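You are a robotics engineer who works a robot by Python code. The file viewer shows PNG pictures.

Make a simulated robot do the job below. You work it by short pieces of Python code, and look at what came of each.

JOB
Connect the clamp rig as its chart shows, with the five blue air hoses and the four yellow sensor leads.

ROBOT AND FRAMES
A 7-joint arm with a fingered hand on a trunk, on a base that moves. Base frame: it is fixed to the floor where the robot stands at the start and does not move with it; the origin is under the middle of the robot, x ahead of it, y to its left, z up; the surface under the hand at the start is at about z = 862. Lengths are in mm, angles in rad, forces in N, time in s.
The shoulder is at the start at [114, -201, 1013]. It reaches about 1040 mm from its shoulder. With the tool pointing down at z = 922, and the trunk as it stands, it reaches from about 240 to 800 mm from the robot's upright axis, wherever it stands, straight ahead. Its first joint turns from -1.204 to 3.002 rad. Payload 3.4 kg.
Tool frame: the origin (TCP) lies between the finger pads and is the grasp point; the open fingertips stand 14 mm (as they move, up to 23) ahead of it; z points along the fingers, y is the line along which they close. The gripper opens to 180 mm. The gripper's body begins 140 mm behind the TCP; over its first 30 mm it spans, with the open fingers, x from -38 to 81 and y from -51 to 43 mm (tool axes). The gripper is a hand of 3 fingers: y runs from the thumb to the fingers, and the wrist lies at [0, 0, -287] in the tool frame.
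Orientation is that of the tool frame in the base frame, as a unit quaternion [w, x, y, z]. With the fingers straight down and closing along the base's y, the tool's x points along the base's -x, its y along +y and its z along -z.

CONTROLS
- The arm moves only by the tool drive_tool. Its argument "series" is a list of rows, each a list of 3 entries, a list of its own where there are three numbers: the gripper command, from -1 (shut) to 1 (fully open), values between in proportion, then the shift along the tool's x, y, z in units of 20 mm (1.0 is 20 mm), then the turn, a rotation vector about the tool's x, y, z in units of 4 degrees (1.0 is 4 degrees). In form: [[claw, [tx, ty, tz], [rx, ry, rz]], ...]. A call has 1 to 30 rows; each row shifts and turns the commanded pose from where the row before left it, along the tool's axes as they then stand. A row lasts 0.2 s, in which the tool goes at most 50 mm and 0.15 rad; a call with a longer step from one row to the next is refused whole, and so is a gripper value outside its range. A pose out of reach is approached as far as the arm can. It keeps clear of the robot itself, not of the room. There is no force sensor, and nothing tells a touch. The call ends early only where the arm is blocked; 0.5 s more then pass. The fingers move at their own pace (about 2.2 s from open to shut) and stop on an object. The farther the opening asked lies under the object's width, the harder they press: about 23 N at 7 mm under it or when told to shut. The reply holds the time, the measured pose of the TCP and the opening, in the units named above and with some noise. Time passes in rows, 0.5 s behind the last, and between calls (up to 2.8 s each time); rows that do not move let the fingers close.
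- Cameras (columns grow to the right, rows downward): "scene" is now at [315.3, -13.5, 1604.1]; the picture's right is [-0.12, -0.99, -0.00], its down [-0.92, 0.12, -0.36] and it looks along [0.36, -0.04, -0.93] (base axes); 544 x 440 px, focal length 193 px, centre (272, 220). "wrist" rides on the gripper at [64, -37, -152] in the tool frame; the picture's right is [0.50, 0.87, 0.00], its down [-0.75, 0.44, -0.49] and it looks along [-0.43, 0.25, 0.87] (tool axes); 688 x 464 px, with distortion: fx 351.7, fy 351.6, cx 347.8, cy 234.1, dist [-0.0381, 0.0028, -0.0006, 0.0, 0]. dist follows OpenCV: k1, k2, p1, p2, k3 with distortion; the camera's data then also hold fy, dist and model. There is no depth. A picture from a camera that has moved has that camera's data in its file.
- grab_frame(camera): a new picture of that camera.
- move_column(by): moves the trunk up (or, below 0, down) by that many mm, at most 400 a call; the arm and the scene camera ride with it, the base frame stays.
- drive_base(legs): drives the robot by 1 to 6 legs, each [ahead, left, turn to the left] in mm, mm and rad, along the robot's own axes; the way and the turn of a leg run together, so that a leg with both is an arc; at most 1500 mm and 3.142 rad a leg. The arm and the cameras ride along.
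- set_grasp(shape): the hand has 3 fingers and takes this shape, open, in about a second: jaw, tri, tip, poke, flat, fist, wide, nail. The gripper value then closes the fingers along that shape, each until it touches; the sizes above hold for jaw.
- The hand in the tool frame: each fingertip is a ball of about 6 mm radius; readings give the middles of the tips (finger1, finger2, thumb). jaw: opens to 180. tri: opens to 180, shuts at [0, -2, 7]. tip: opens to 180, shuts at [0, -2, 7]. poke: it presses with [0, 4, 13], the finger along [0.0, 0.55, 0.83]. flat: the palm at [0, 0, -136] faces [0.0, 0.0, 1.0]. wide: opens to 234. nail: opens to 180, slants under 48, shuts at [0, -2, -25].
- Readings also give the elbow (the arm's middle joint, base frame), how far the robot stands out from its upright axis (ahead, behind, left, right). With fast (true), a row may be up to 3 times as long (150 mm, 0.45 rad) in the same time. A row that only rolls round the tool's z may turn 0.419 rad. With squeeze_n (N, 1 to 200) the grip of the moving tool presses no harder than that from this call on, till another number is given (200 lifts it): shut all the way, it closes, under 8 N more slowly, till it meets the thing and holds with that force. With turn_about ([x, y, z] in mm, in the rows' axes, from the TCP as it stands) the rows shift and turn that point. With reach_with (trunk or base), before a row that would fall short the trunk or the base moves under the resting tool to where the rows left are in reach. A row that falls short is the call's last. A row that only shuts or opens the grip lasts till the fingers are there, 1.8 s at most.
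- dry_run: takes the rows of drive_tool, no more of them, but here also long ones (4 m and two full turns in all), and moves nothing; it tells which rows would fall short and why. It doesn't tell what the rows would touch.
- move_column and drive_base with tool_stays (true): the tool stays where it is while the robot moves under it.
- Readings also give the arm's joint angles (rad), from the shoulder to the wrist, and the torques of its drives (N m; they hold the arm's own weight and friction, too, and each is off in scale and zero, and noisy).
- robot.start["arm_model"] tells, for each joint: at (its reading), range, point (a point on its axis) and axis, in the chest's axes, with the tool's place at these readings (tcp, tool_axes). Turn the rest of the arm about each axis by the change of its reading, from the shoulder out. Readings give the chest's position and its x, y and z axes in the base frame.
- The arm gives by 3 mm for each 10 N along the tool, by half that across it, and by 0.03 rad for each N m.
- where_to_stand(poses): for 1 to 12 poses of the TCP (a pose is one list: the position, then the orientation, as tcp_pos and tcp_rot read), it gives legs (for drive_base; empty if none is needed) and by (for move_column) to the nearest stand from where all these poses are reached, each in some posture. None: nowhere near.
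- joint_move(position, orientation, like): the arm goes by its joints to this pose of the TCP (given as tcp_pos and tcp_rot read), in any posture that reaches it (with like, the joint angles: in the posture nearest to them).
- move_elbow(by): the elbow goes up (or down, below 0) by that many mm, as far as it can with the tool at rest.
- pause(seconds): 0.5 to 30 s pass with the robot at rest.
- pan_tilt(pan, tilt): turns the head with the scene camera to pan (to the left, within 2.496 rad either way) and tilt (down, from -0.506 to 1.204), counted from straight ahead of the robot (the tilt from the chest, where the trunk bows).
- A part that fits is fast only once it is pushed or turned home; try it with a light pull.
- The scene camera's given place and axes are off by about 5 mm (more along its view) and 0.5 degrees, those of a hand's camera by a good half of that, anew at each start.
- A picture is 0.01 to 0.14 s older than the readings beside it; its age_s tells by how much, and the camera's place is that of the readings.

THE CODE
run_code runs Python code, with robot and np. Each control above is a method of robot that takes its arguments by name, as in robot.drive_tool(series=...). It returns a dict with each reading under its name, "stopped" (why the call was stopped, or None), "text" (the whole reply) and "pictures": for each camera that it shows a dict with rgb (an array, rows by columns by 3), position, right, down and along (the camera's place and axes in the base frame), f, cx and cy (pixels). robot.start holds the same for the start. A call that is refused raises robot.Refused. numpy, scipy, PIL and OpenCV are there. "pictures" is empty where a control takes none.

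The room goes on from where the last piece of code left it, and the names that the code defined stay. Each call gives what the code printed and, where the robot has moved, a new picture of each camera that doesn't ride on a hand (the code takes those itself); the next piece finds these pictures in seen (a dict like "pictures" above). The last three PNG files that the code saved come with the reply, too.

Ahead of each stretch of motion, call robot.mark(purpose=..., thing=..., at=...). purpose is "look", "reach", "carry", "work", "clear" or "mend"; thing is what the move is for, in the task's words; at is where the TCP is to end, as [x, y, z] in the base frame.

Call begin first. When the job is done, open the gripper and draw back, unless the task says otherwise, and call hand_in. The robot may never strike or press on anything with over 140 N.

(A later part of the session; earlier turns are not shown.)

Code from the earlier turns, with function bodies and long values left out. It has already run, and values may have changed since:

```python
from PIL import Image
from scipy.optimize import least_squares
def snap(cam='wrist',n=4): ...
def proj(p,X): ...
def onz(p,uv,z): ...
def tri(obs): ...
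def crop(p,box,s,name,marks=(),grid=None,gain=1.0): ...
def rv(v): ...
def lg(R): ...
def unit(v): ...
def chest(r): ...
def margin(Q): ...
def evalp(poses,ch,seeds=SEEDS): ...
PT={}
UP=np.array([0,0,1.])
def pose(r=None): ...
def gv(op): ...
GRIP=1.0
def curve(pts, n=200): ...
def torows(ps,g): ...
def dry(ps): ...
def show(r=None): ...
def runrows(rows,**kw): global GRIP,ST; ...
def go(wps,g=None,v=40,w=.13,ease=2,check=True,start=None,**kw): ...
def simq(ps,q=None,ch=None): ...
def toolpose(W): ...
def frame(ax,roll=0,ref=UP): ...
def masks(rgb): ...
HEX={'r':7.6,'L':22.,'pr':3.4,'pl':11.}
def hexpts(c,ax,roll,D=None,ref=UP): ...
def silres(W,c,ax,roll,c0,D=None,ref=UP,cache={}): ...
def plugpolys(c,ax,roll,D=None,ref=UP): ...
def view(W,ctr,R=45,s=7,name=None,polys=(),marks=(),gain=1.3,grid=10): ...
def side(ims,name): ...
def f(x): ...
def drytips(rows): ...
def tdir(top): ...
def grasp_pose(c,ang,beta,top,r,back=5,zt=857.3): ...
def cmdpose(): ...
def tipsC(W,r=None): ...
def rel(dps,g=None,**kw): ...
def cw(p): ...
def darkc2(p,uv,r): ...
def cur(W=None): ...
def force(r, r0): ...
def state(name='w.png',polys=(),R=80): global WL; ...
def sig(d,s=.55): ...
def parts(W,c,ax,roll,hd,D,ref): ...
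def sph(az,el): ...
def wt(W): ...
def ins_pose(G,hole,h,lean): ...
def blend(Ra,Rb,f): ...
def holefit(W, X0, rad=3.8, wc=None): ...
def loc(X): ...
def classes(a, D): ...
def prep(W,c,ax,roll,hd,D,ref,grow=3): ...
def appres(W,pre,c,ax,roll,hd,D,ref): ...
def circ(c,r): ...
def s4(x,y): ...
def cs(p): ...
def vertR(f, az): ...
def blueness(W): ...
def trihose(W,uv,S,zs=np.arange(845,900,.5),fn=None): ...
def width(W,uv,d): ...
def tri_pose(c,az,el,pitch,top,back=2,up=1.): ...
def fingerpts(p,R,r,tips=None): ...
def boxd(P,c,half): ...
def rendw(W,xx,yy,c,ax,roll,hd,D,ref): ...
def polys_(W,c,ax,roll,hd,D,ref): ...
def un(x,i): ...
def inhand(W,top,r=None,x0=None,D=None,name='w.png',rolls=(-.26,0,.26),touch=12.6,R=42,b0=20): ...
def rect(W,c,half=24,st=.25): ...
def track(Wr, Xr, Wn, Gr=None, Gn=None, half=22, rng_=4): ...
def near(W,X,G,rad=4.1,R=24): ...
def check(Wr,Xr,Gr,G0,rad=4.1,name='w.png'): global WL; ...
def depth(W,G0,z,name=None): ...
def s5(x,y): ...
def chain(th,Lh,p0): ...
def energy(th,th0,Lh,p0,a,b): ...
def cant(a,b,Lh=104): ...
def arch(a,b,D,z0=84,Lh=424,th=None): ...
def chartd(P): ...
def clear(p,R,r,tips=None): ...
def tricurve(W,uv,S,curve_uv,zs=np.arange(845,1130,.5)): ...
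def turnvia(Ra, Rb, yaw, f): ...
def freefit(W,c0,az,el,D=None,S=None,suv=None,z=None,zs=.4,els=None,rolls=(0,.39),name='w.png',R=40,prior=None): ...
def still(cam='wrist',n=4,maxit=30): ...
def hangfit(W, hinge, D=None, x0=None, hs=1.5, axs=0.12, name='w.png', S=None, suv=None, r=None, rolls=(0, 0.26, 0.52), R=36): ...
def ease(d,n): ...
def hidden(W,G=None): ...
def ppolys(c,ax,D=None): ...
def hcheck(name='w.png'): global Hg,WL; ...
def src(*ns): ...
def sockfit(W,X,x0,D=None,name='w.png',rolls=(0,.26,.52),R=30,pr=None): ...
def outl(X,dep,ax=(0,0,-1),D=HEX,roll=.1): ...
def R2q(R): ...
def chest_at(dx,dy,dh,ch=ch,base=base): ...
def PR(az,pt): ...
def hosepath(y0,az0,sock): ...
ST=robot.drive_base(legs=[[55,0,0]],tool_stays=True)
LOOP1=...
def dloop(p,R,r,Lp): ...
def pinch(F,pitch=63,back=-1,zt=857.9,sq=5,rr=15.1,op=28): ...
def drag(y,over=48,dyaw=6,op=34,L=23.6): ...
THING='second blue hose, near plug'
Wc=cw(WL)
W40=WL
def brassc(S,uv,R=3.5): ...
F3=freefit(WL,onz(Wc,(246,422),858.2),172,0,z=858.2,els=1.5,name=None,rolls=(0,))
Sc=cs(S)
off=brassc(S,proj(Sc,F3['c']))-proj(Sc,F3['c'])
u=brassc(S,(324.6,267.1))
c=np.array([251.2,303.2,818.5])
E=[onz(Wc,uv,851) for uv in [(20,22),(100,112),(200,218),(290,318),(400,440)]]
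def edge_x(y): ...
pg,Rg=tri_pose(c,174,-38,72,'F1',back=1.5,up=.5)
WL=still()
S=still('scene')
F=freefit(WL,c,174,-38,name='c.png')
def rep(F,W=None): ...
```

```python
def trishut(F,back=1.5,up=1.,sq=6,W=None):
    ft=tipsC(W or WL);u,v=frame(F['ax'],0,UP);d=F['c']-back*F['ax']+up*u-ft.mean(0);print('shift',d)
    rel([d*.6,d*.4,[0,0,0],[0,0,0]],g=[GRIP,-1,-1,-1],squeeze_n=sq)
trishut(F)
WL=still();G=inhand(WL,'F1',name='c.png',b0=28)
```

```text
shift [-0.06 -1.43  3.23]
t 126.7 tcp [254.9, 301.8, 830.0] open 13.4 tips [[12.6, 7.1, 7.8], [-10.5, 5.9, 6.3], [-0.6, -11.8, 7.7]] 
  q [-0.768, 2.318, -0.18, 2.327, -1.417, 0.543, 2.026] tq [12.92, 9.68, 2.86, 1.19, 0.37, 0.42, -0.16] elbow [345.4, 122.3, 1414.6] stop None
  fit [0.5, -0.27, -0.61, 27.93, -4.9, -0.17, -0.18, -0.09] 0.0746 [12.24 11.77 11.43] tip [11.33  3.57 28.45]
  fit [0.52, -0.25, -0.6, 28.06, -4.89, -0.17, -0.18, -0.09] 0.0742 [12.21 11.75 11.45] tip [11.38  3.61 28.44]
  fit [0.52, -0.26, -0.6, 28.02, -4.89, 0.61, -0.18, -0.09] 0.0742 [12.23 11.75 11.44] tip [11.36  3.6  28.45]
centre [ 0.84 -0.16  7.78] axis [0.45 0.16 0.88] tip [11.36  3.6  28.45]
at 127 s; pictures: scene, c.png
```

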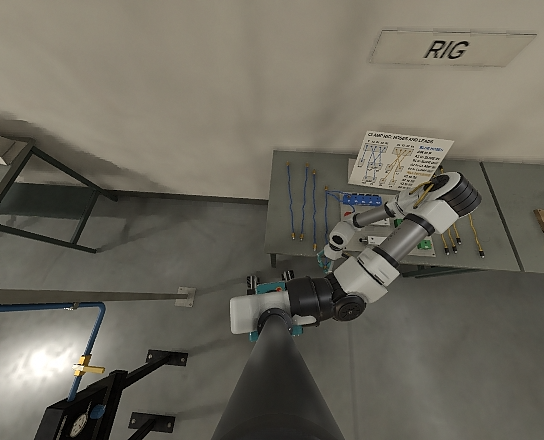

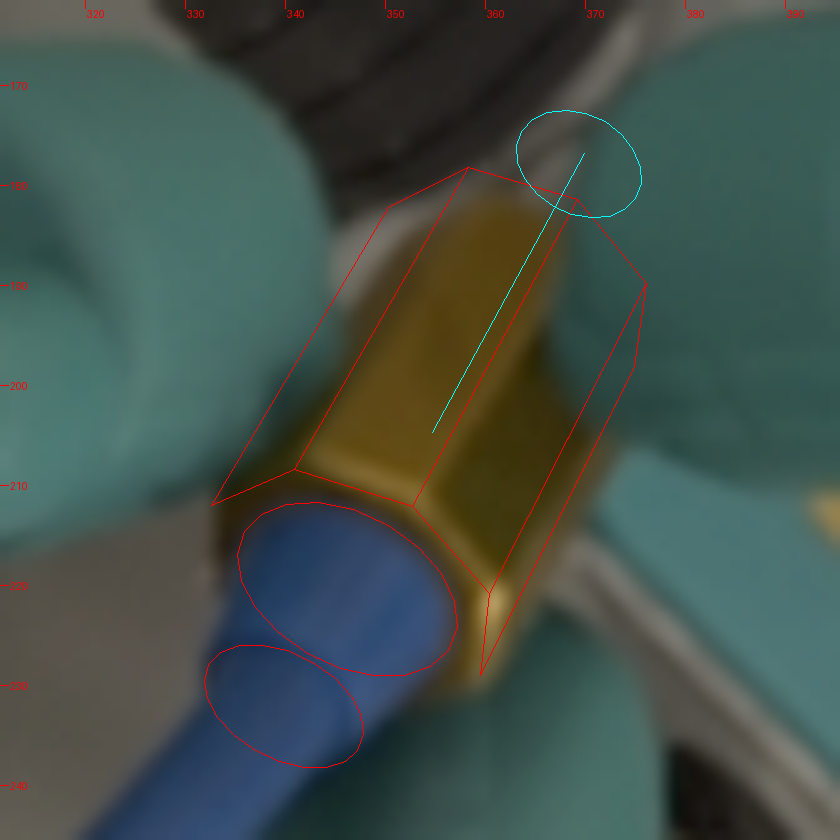

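```python
def plan2(wps,vf,w=.14,start=None,ease=2):
    P,Rs=curve([start or pose()]+[(np.array(a,float),b) for a,b in wps],400);v=np.array([vf(p,i/399) for i,p in enumerate(P[:-1])])
    ds=np.maximum(np.linalg.norm(np.diff(P,axis=0),axis=1)/v,np.array([np.linalg.norm(lg(Rs[i].T@Rs[i+1])) for i in range(len(Rs)-1)])/w)
    S=np.r_[0,np.cumsum(ds)];n=1
    while True:
        wt=np.minimum(1,np.minimum(np.arange(1,n+1),np.arange(n,0,-1))/(ease+1))
        if wt.sum()>=S[-1]: break
        n+=1
    T=np.r_[0,np.cumsum(wt)]/wt.sum()*S[-1];out=[]
    for t in T:
        u=np.interp(t,S,np.arange(len(S)));i=min(int(u),len(S)-2);f=u-i
        out.append((P[i]*(1-f)+P[i+1]*f,Rs[i]@rv(f*lg(Rs[i].T@Rs[i+1]))))
    return out
def runps(ps,g=None,check=True,**kw):
    if check:
        t=dry(ps)
        if not t.startswith('every'): print('DRY:',t);raise RuntimeError('not reachable')
    if g is None: g=GRIP
    if callable(g): g=[g((i+1)/(len(ps)-1)) for i in range(len(ps)-1)]
    r=runrows(torows(ps,g),**kw);p,R=pose();show();print('  rows',len(ps)-1,'err',p-ps[-1][0],np.degrees(lg(R@ps[-1][1].T)));return r
wps=[((270,295,1000),PR(185,78)),((262,265,1200),PR(215,85)),((245,235,1305),PR(245,90)),((235,170,1310),PR(265,90))]
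ps=plan2(wps,lambda p,f:np.interp(p[2],[1120,1260],[40,15]));print(len(ps),[round(float(margin(q)),2) for q,e,el in simq(ps)])
robot.mark(purpose='carry',thing='second blue hose to A1',at=loc(PT['A1']).tolist())
runps(ps)
WL=snap('wrist',1);S=snap('scene',1)
Image.fromarray(WL['rgb']).resize((1376,928),Image.LANCZOS).save('a.png');crop(S,(250,110,544,350),4,'b.png',gain=1.2)
```

```text
23 [0.2, 0.18, 0.14, 0.08, 0.04, 0.01, 0.01, 0.02, 0.04, 0.08, 0.13, 0.17, 0.22, 0.21, 0.18, 0.15, 0.13, 0.1, 0.08, 0.07, 0.06, 0.06, 0.06]
t 132.6 tcp [233.5, 173.3, 1310.8] open 12.7 tips [[13.7, 6.2, 7.1], [-9.4, 5.7, 6.7], [-0.6, -11.8, 7.7]] 
  q [1.016, 2.374, -0.363, 2.0, -0.822, 2.007, -0.269] tq [-4.49, 8.29, 6.5, -6.18, 0.72, 0.17, -0.09] elbow [-66.2, 87.6, 1432.2] stop None
  rows 22 err [-1.5  3.3  0.8] [-0.51  0.05 -0.09]
at 133 s; pictures: scene, a.png, b.png
```

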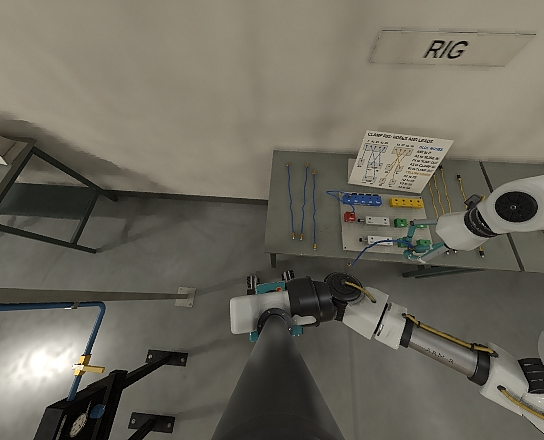

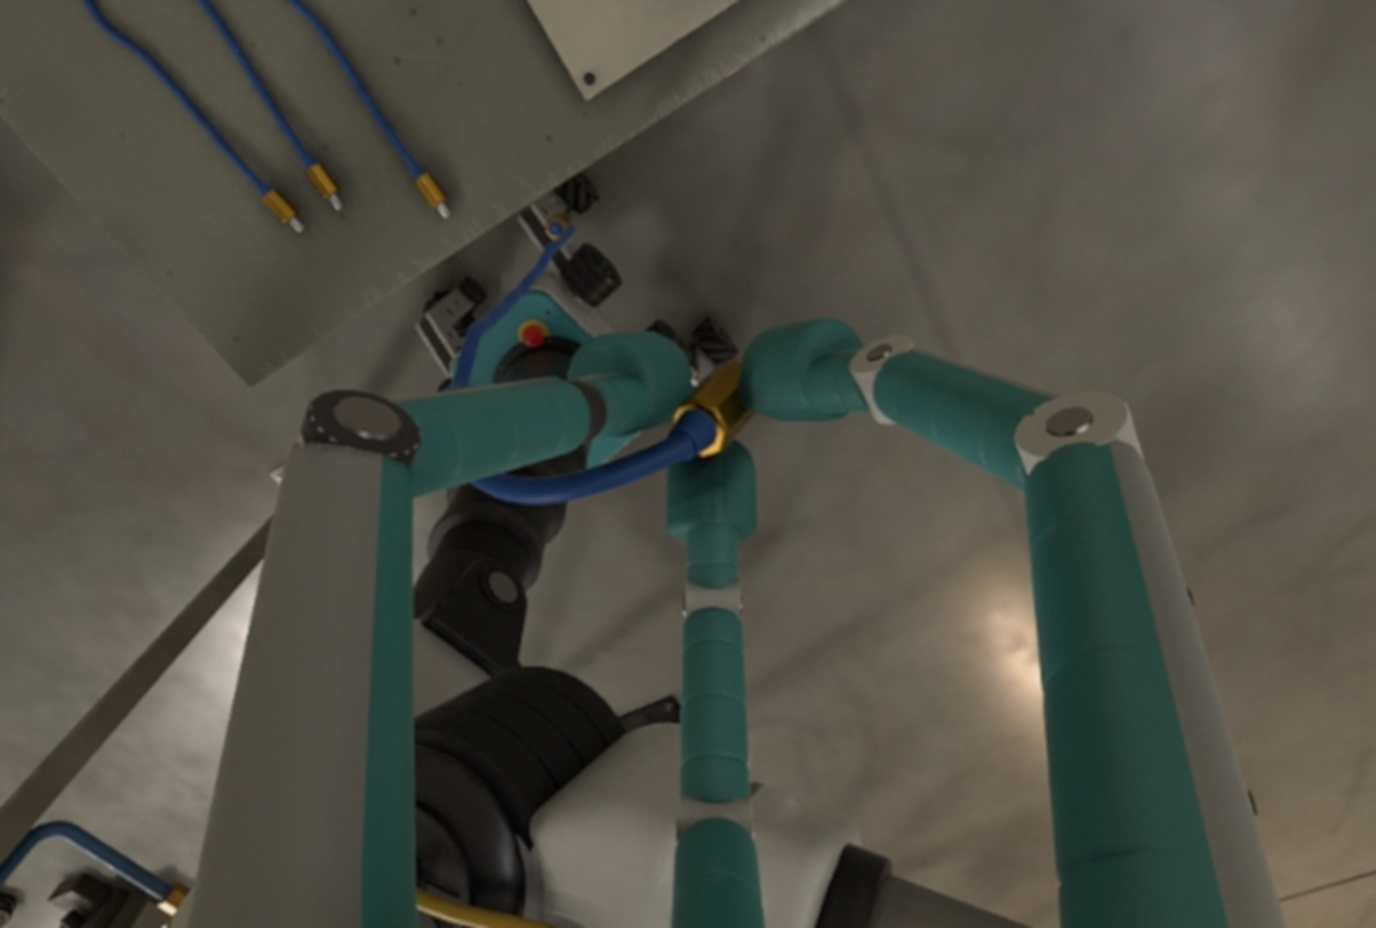

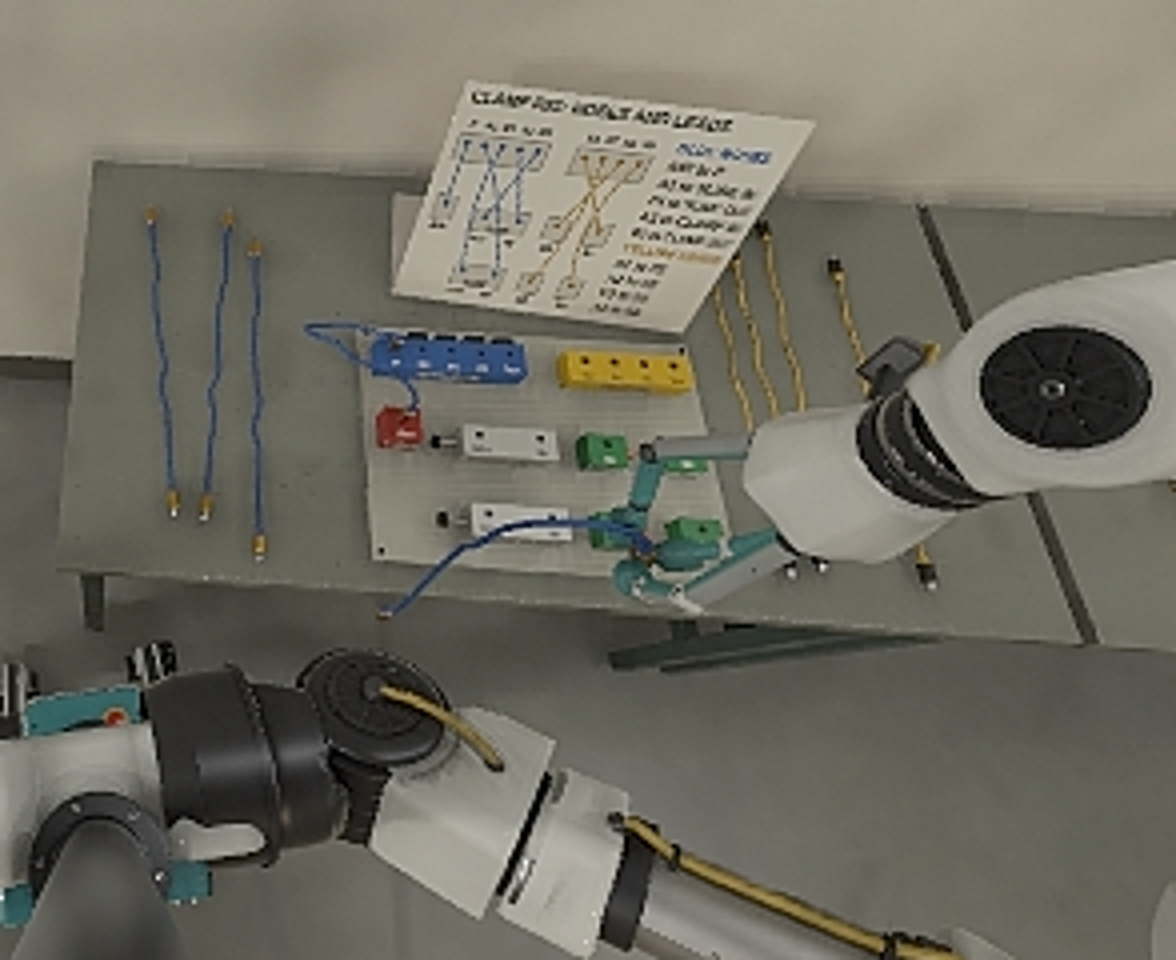

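```python
WL=still();S=still('scene');print(WL['d'],WL['it'])
G=inhand(WL,'F1',name='c.png',b0=22)
print(tri([(cw(WL),(278,112)),(cs(S),(346,263.7))]))
hole=loc(PT['A1'])
for lean in (305,325,345):
    pi,Ri=ins_pose(G,hole,14,lean);sc,Q,el=evalp([(pi,Ri),(pi-[0,0,37],Ri)],chest(ST));print(lean,pi,sc,Q[1],clear(pi-[0,0,26],Ri,13),dloop(pi-[0,0,26],Ri,22,LOOP1))
Image.fromarray(WL['rgb']).resize((1376,928),Image.LANCZOS).save('a.png')
```

```text
42.67170043891829 29
  fit [6.45, 0.6, 0.79, 24.93, 8.77, -0.19, 0.01, -0.17] 0.1221 [12.22 11.65 12.26] tip [ 9.85 11.13 33.63]
  fit [8.11, 0.22, 1.33, 34.03, 7.11, 0.04, 0.18, -0.22] 0.1032 [11.64 10.75 12.21] tip [13.99 13.41 32.84]
  fit [5.87, 0.67, 0.59, 22.9, 8.79, 0.58, 0.04, -0.18] 0.1263 [12.31 11.87 12.23] tip [ 9.03 10.34 33.54]
centre [ 4.14  4.37 13.52] axis [0.42 0.38 0.82] tip [13.99 13.41 32.84]
(array([260.91, 248.45, 973.41]), [20.06205788818657, 20.06205788818645])
305 [623.01 102.06 948.71] [-0.08 -0.22] [-1.15  2.32 -0.23  0.74  0.29  1.56 -1.92] {'valve': 6.6} 54.0
325 [623.76 102.66 948.71] [-0.32 -0.42] [-1.15  2.43 -0.35  0.57  0.34  1.74 -2.2 ] {'valve': 6.6} 50.0
345 [624.27 103.48 948.71] [-0.35 -0.32] [-1.15  2.47 -0.26  0.61  0.06  1.74 -2.44] {'valve': 6.6, 'chart': 32.3} 49.0
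at 156 s; pictures: c.png, a.png
```

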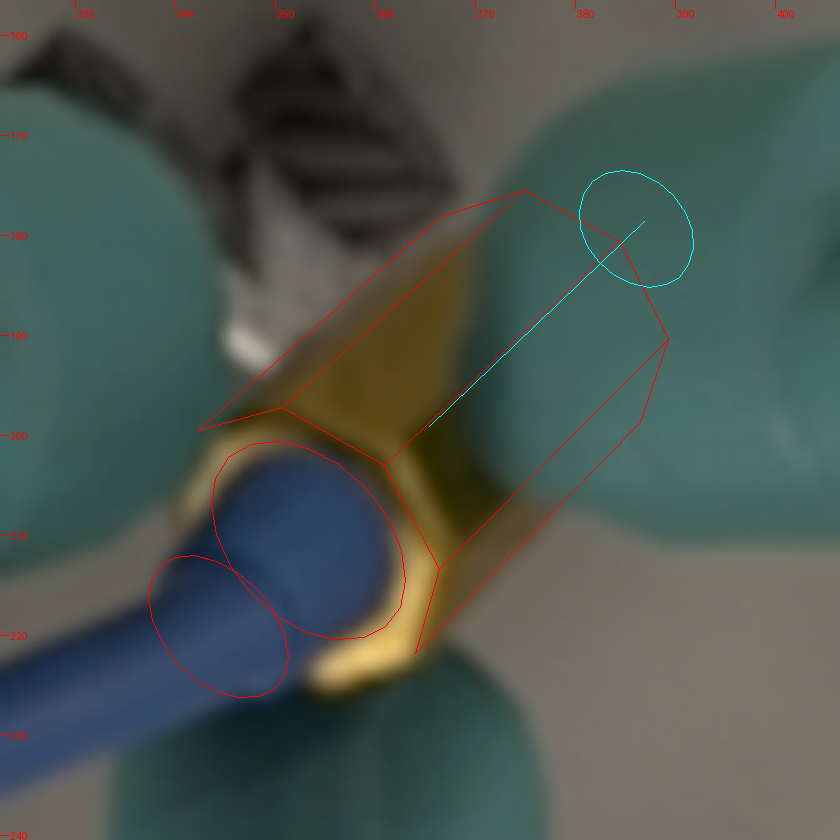

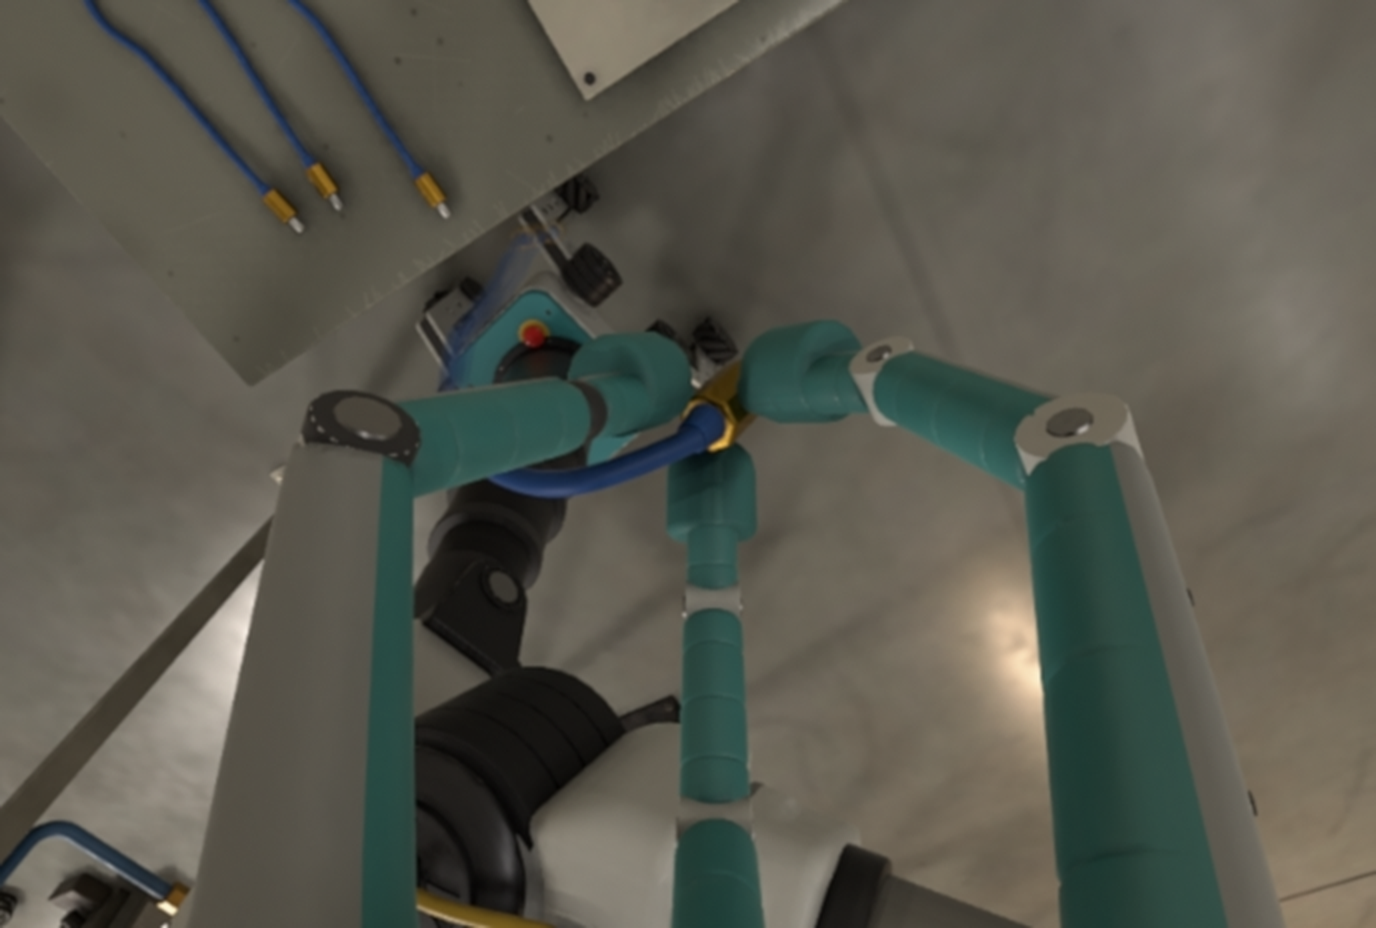

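```python
def mkG(x,D=HEX,top='F1'):
    t=tdir(top);z=np.array([0,0,1.]);s=np.cross(z,t);mid=np.array(ST['fingertips']).mean(0);b,y=np.radians(x[3:5]);ax=unit(np.cos(b)*z+np.sin(b)*t+np.tan(y)*s);up=unit(t-ax*(t@ax));sd=np.cross(ax,up)
    c=mid+x[0]*ax+x[1]*up+x[2]*sd;return dict(x=np.array(x,float),c=c,ax=ax,tip=c+ax*(D['L']/2+D['pl']),D=D,top=top)
G=mkG([6.5, 0.6, 0.7, 22, 7, -0.19, 0.01, -0.17])
pi,Ri=ins_pose(G,hole,16,305)
wps=[((232,75,1245),PR(285,92)),((285,50,1130),PR(297,98)),((470,70,1060),PR(305,105)),(pi+[-15,-3,60],Ri),(pi,Ri)]
ps=plan2(wps,lambda p,f:np.interp(np.linalg.norm(p-pi),[0,120],[14,40]));print(len(ps))
runps(ps)
WL=snap('wrist',2);S=snap('scene',1)
G=inhand(WL,'F1',name='c.png',x0=G['x'])
Image.fromarray(WL['rgb']).resize((1376,928),Image.LANCZOS).save('a.png');crop(S,(250,110,544,350),4,'b.png',gain=1.2)
```

```text
21
t 164.2 tcp [623.3, 104.9, 950.1] open 11.8 tips [[11.1, 6.1, 6.5], [-9.5, 4.6, 7.4], [0.3, -9.8, 7.3]] 
  q [1.047, 1.194, -0.848, 0.932, -1.491, 1.792, -1.297] tq [16.97, 12.12, 8.63, 1.66, 1.17, 0.25, -0.08] elbow [298.7, 53.0, 1189.3] stop None
  rows 20 err [1.72 1.69 0.5 ] [ 0.25 -0.41  0.16]
  fit [3.28, 1.04, 0.2, 13.24, 21.57, 0.07, 0.11, 0.08] 0.0541 [10.78 11.39  9.96] tip [ 1.48 12.26 31.02]
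centre [1.46 2.28 9.76] axis [0.   0.42 0.91] tip [ 1.48 12.26 31.02]
at 164 s; pictures: scene, c.png, a.png, b.png
```

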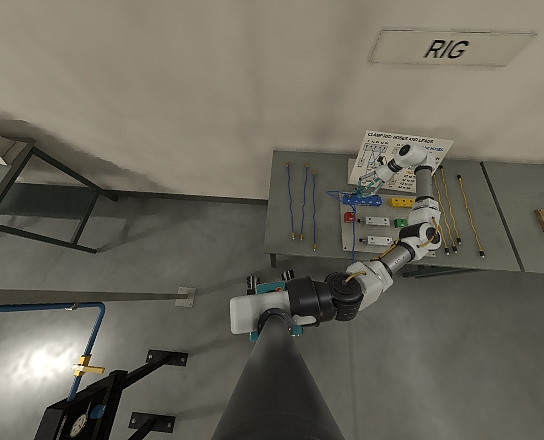

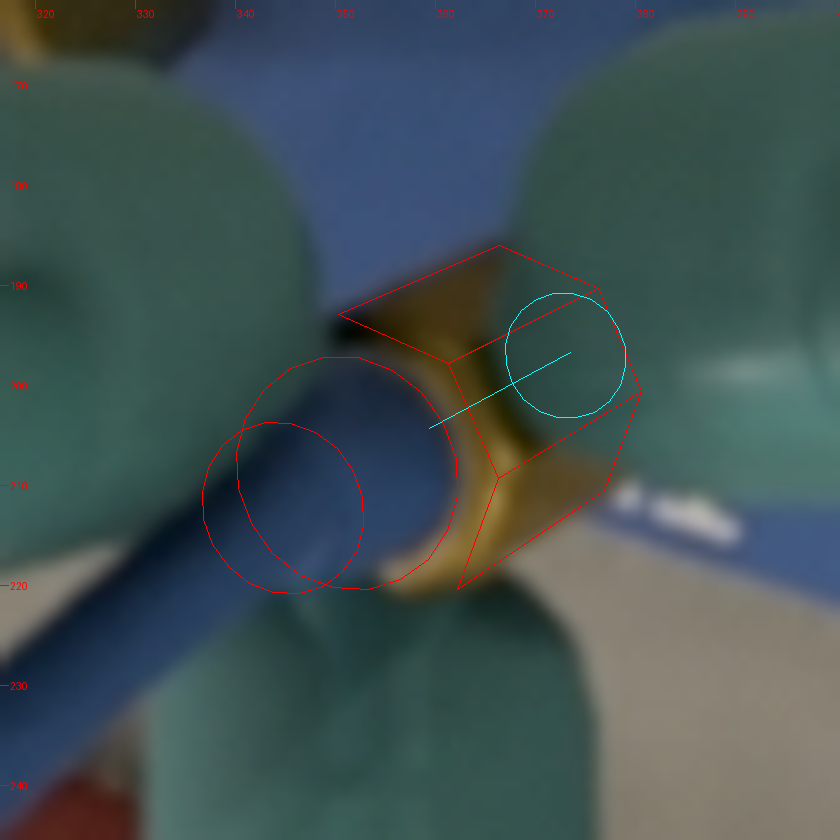

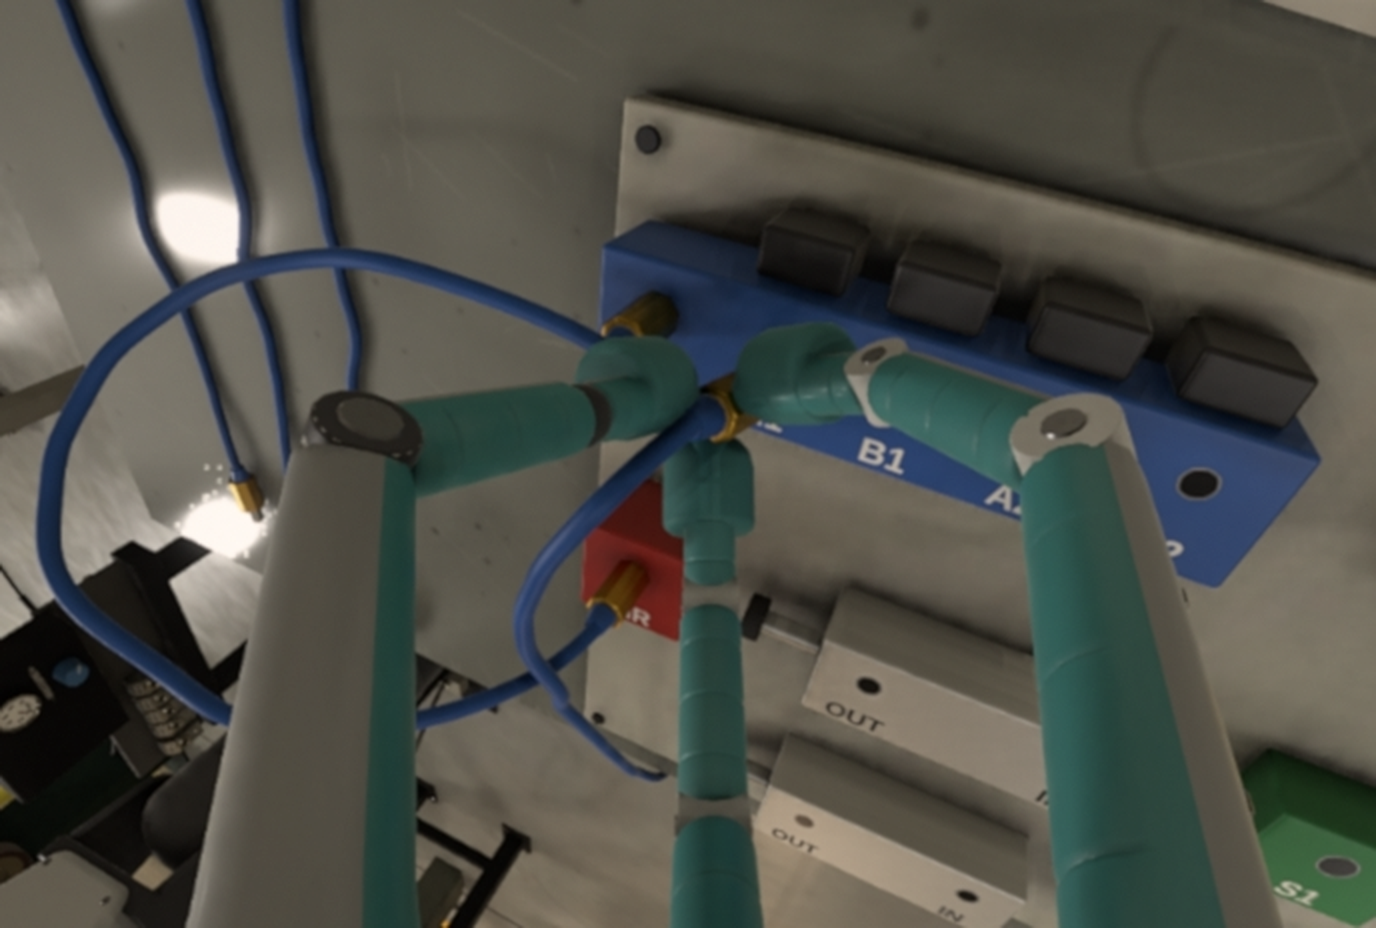

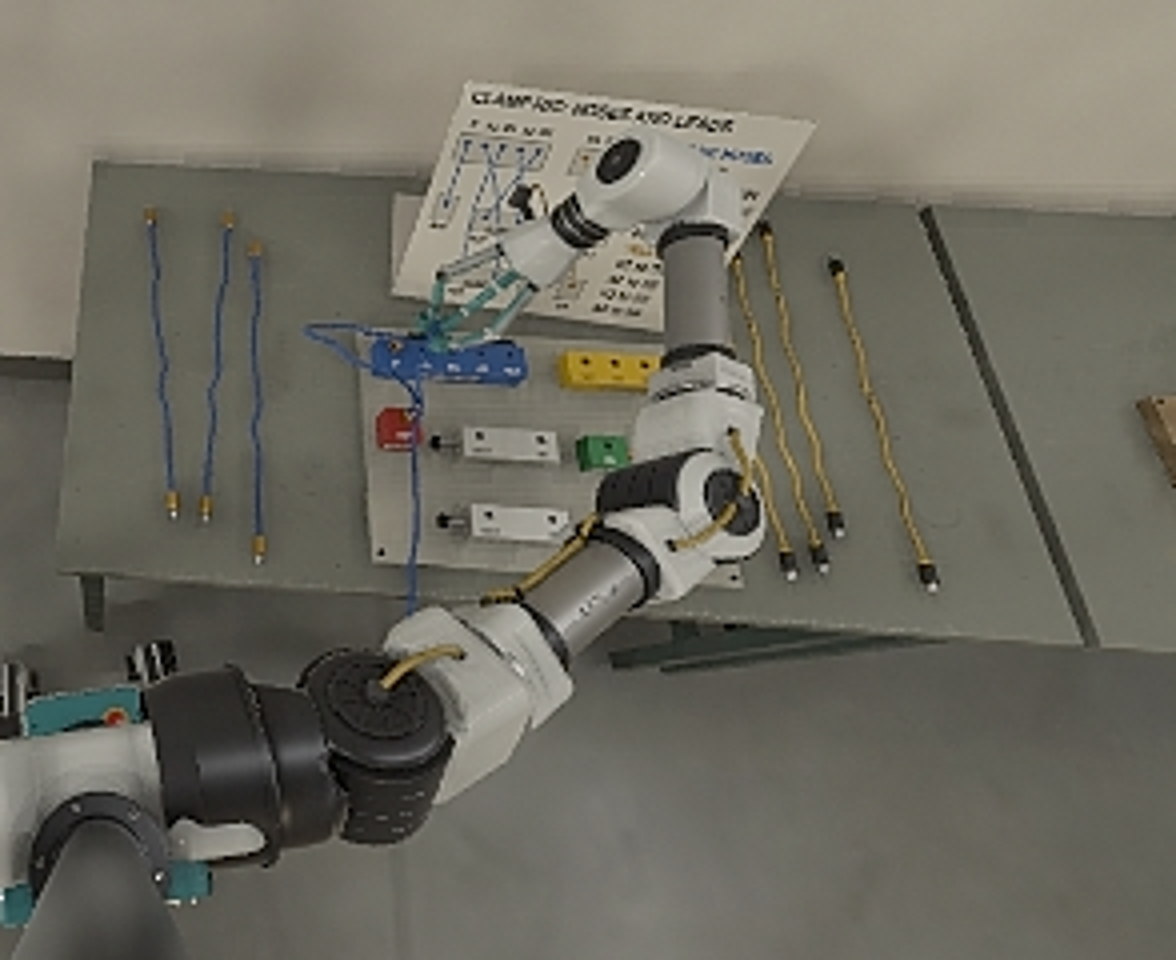

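```python
def sdfplug(P,c,ax,D):
    q=np.atleast_2d(P)-c;z=q@ax;r=np.linalg.norm(q-z[:,None]*ax,axis=1);rb=D['r']*(.96 if D['n']<=8 else 1)
    body=np.hypot(np.maximum(0,r-rb),np.maximum(0,np.abs(z)-D['L']/2))+np.minimum(0,np.maximum(r-rb,np.abs(z)-D['L']/2))
    return body,z,r
def inhand2(W,x0,D=None,name='w.png',rolls=(-.26,0,.26),R=36,gap=5.4,ws=3.,ft=None,loose=()):
    D=D or HEX;Wt=wt(W);t=tdir('F1');z=np.array([0,0,1.]);s=np.cross(z,t);ft=np.array(ST['fingertips']) if ft is None else ft;mid=ft.mean(0)
    def un(x):
        b,y=np.radians(x[3:5]);ax=unit(np.cos(b)*z+np.sin(b)*t+np.tan(y)*s);up=unit(t-ax*(t@ax));sd=np.cross(ax,up)
        return mid+x[0]*ax+x[1]*up+x[2]*sd,ax,x[5],unit(-ax+x[6]*up+x[7]*sd),D,t
    def f(x,pre):
        d=sdfplug(ft,*un(x)[:2],D)[0];e=appres(Wt,pre,*un(x));e=e/np.sqrt(1+(e/1.2)**2)**.5
        return np.r_[e,(d-d.mean())*ws,(d.mean()-gap)*ws,x[6:8]*.7]
    best=None
    for ro in (rolls if D['n']<=8 else (0,)):
        x=np.array(x0,float);x[5]+=ro
        for k in range(3):
            pre=prep(Wt,*un(x));sol=least_squares(f,x,args=(pre,),x_scale=[1,1,1,3,3,.1,.1,.1],max_nfev=12);x=sol.x
        sc=sol.cost/len(sol.fun);c,ax=un(x)[:2];print('  fit',x.round(2).tolist(),round(sc,4),[v.round(1).tolist() for v in sdfplug(ft,c,ax,D)],'tip',c+ax*(D['L']/2+D['pl']))
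        if best is None or sc<best[0]: best=(sc,x)
    x=best[1];c,ax=un(x)[:2];tip=c+ax*(D['L']/2+D['pl'])
    im=view(Wt,c,R,420/R,name,polys=polys_(Wt,*un(x)));return dict(x=x,c=c,ax=ax,tip=tip,im=im,D=D,top='F1')
WL=snap('wrist',2);print(ST['fingertips'])
G=inhand2(WL,[11,1,0,22,12,0,-.5,0],name='c.png')
a,Ra=toolpose(WL);print('tip',a+Ra@G['tip'],'axis',Ra@G['ax'],'hole',hole)
for k in ('B2','COUT','CIN','SOUT'):
    r=holefit(WL,loc(PT[k]));print(k,(r[0]-loc(PT[k]))[:2],round(r[1],2),r[2])
S=snap('scene',2);view(cs(S),hole+[0,0,30],22,18,'b.png',gain=1.4,marks=[tuple(proj(cs(S),a+Ra@G['tip'])),tuple(proj(cs(S),hole))])
```

```text
[[11.1, 6.1, 6.5], [-9.5, 4.6, 7.4], [0.3, -9.8, 7.3]]
  fit [10.31, -0.83, 0.12, 28.34, 19.92, 0.18, 0.12, 0.16] 0.0584 [[4.4, 3.0, 3.8], [-5.5, -10.0, -15.4], [11.8, 10.4, 8.5]] tip [ 7.17 17.67 35.33]
  fit [10.35, -0.83, 0.1, 28.55, 20.03, 0.19, 0.0, -0.02] 0.0579 [[4.4, 3.0, 3.9], [-5.5, -10.0, -15.5], [11.8, 10.4, 8.5]] tip [ 7.24 17.77 35.3 ]
  fit [10.31, -0.83, 0.12, 28.36, 19.93, 0.18, 0.06, 0.18] 0.0584 [[4.4, 3.0, 3.8], [-5.5, -10.0, -15.4], [11.8, 10.4, 8.5]] tip [ 7.18 17.67 35.33]
tip [619.46  99.4  910.84] axis [-0.13 -0.21 -0.97] hole [621.68 104.5  896.69]
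B2 [ 0.88 -1.62] 4.17 36
COUT [ 0.88 -1.22] 4.27 36
Traceback (most recent call last):
  File "code121", line 26, in <module>
    r=holefit(WL,loc(PT[k]));print(k,(r[0]-loc(PT[k]))[:2],round(r[1],2),r[2])
  File "code33", line 18, in holefit
    P=np.array(P);s=least_squares(lambda x:np.linalg.norm(P-x[:2],axis=1)-x[2],[X[0],X[1],rad],loss='cauchy',f_scale=.15);X[:2]=s.x[:2]
                    ~~~~~~~~~~~~~^^^^^^^^^^^^^^^^^^^^^^^^^^^^^^^^^^^^^^^^^^^^^^^^^^^^^^^^^^^^^^^^^^^^^^^^^^^^^^^^^^^^^^^^
  File "code33", line 18, in <lambda>
    P=np.array(P);s=least_squares(lambda x:np.linalg.norm(P-x[:2],axis=1)-x[2],[X[0],X[1],rad],loss='cauchy',f_scale=.15);X[:2]=s.x[:2]
                                                          ~^~~~~~
ValueError: operands could not be broadcast together with shapes (0,) (2,)
at 164 s; pictures: c.png
```

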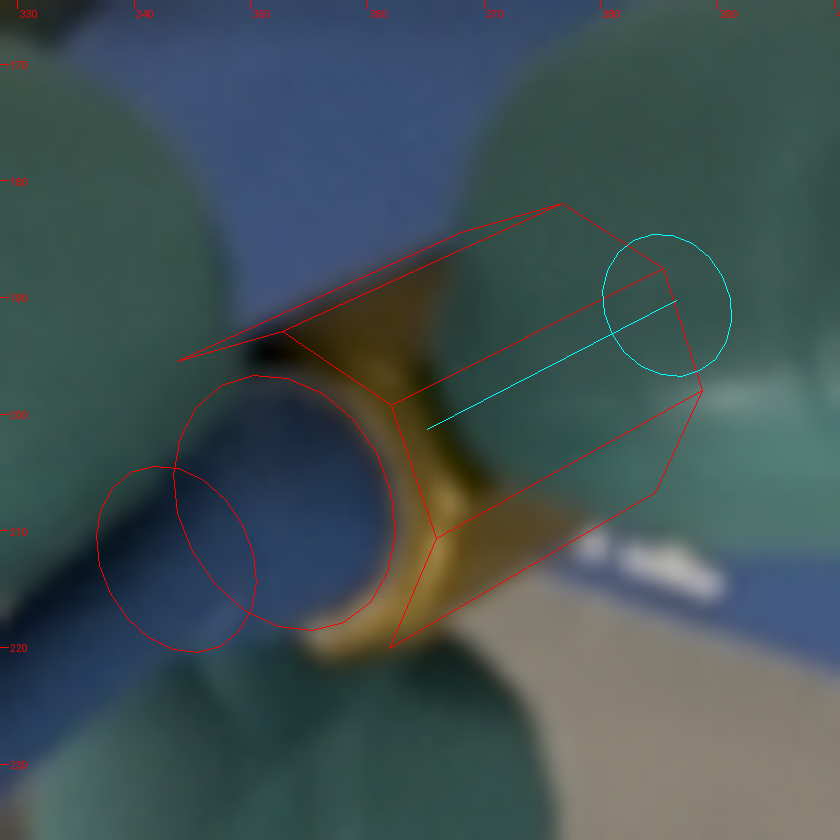

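```python
WL=snap('wrist',10);S=snap('scene',12)
from PIL import ImageOps
a_=WL['rgb'][180:235,325:390].astype(float);a_=np.clip((a_/150)**.7*255,0,255).astype(np.uint8)
i1=Image.fromarray(a_).resize((65*14,55*14),Image.BICUBIC)
Sc=cs(S);i2=view(Sc,hole+[0,0,30],14,28,None,gain=1.5,marks=[tuple(proj(Sc,a+Ra@G['tip'])),tuple(proj(Sc,hole))]+[tuple(proj(Sc,t)) for t in tipsC(WL)]+[tuple(proj(Sc,loc(PT['B1'])))])
side([i1,i2],'a.png')
```

```text
at 164 s; pictures: a.png
```

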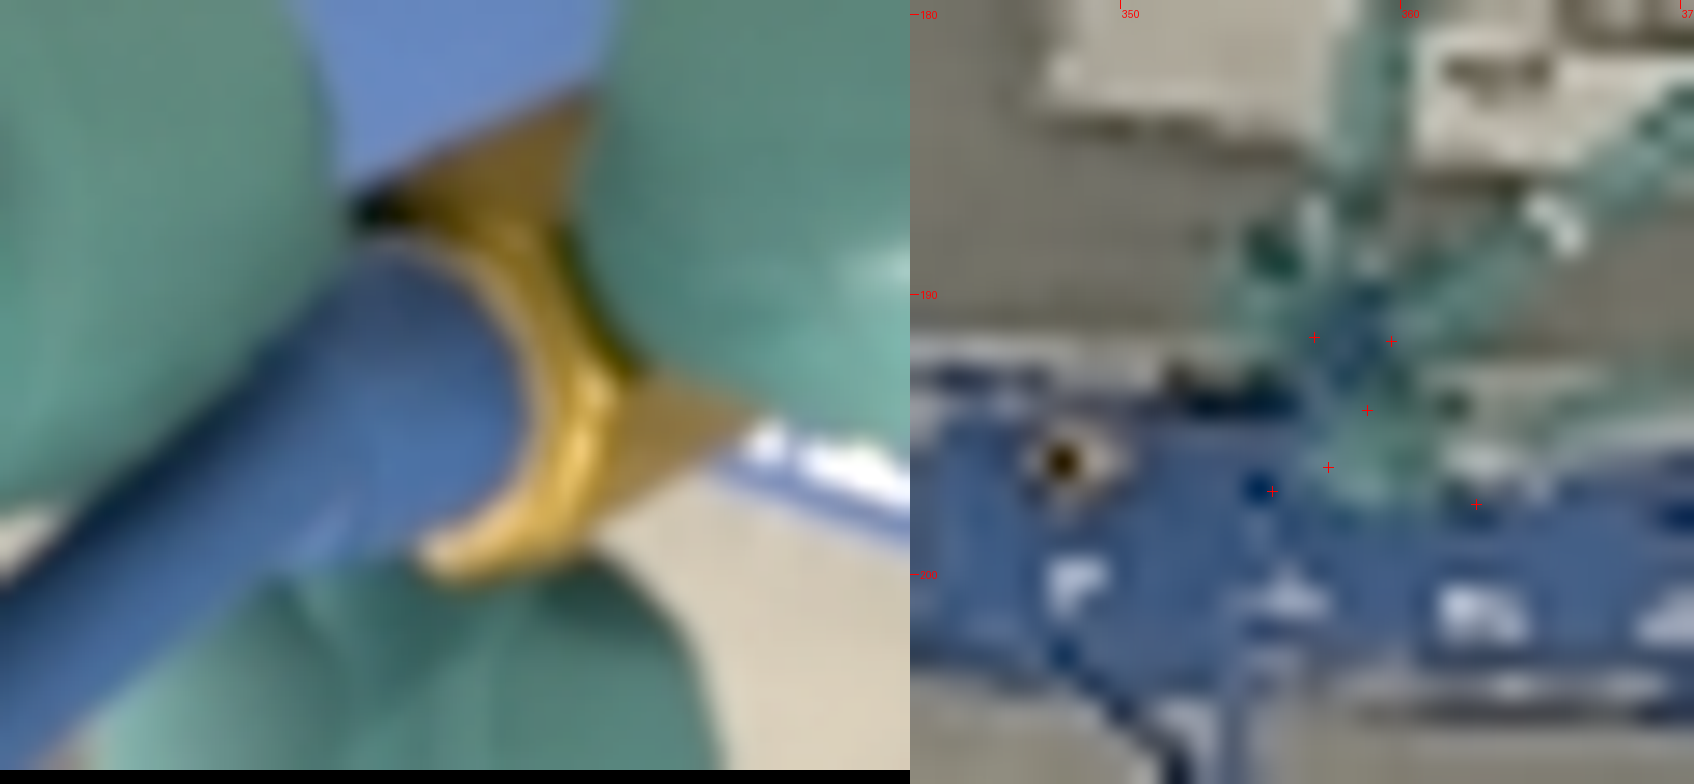

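```python
G=inhand2(WL,[11,0,0,20,20,0.15,-.3,0],rolls=(0,),name=None,ws=1.)
Gm=mkG([12,-.8,.1,21,20,.15,0,0]);a,Ra=toolpose(WL);X=hole+[.9,-1.5,0]
for g_ in (G,Gm): print(a+Ra@g_['tip'],Ra@g_['ax'])
tip=a+Ra@Gm['tip'];d=X-tip;print(d)
robot.mark(purpose='mend',thing='second blue hose, plug at A1',at=(a+d).tolist())
rel([[d[0]*.4,d[1]*.4,d[2]*.2],[d[0]*.5,d[1]*.5,d[2]*.3],[d[0]*.1,d[1]*.1,d[2]*.2]]);Rh=ST;Wa=snap('wrist',3)
rel(ease([0,0,d[2]*.3-1.5],2));WL=snap('wrist',4);print(force(ST,Rh),toolpose(WL)[0]-toolpose(Wa)[0])
side([view(cw(w),(356,204),36,11,None,gain=1.5) for w in (Wa,WL)],'a.png')
```

```text
fit [11.12, -2.01, 0.18, 18.54, 21.72, 0.34, 0.08, -0.21] 0.0509 [[6.2, 2.1, 4.0], [-8.2, -9.5, -15.7], [13.6, 9.5, 8.5]] tip [ 1.22 15.89 38.03]
[614.72 104.36 910.43] [-0.24 -0.09 -0.97]
[616.97 102.78 909.12] [-0.19 -0.11 -0.98]
[  5.61   0.22 -12.43]
t 165.2 tcp [630.5, 106.6, 942.6] open 11.8 tips [[11.1, 6.1, 6.5], [-9.5, 4.6, 7.4], [0.3, -9.8, 7.3]] 
  q [1.054, 1.171, -0.853, 0.895, -1.504, 1.785, -1.312] tq [17.42, 11.92, 7.95, 1.33, 1.1, 0.2, -0.16] elbow [303.6, 59.6, 1185.4] stop None
t 165.9 tcp [629.5, 106.1, 936.3] open 11.8 tips [[11.1, 6.1, 6.5], [-9.5, 4.6, 7.4], [0.3, -9.8, 7.3]] 
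  q [1.042, 1.171, -0.853, 0.897, -1.499, 1.777, -1.316] tq [17.67, 12.86, 8.08, 1.94, 1.17, 0.23, -0.15] elbow [305.0, 56.1, 1184.3] stop None
[ 0.16  0.34 -0.95] [-0.23  1.6  -3.79]
at 166 s; pictures: scene, a.png
```

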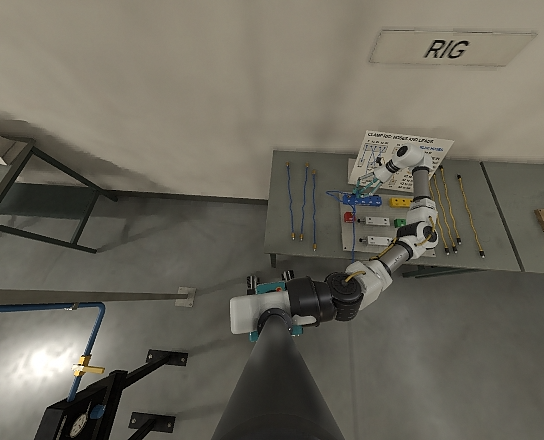

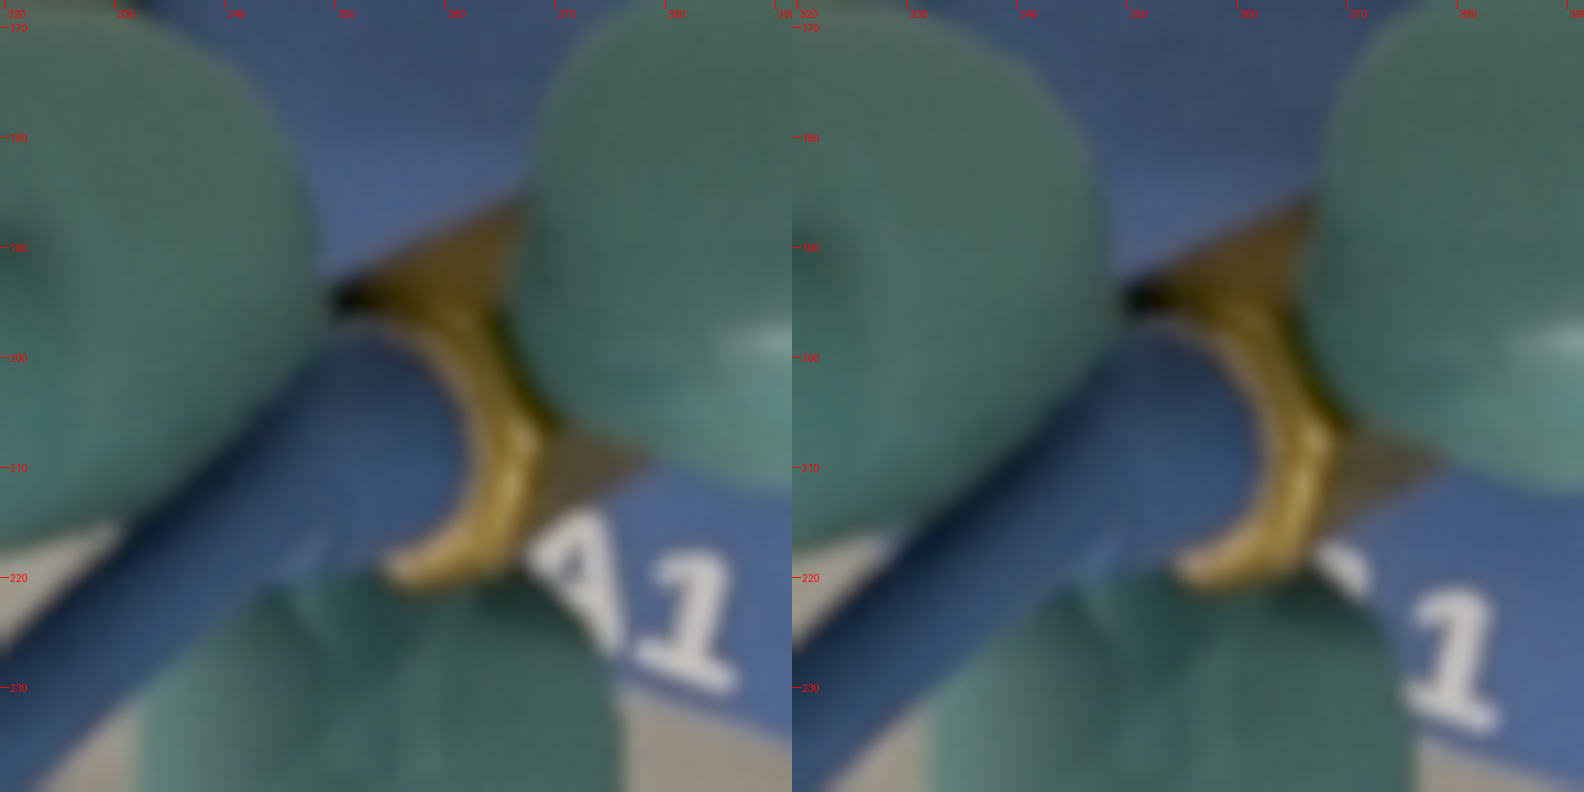

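```python
Wa=WL
rel(ease([-.3,-.3,-3.5],2));WL=snap('wrist',4);print(force(ST,Rh),toolpose(WL)[0])
side([view(cw(w),(356,204),36,11,None,gain=1.5) for w in (Wa,WL)],'a.png')
```

```text
t 166.4 tcp [629.5, 105.3, 935.9] open 11.8 tips [[12.1, 6.9, 7.2], [-9.5, 4.6, 7.4], [0.3, -9.8, 7.3]] 
  q [1.038, 1.171, -0.853, 0.895, -1.499, 1.772, -1.319] tq [15.65, 11.95, 6.87, 1.16, 0.68, 0.3, -0.12] elbow [302.2, 59.1, 1183.6] stop None
[0.9  0.02 2.53] [629.87 105.74 935.19]
at 166 s; pictures: scene, a.png
```

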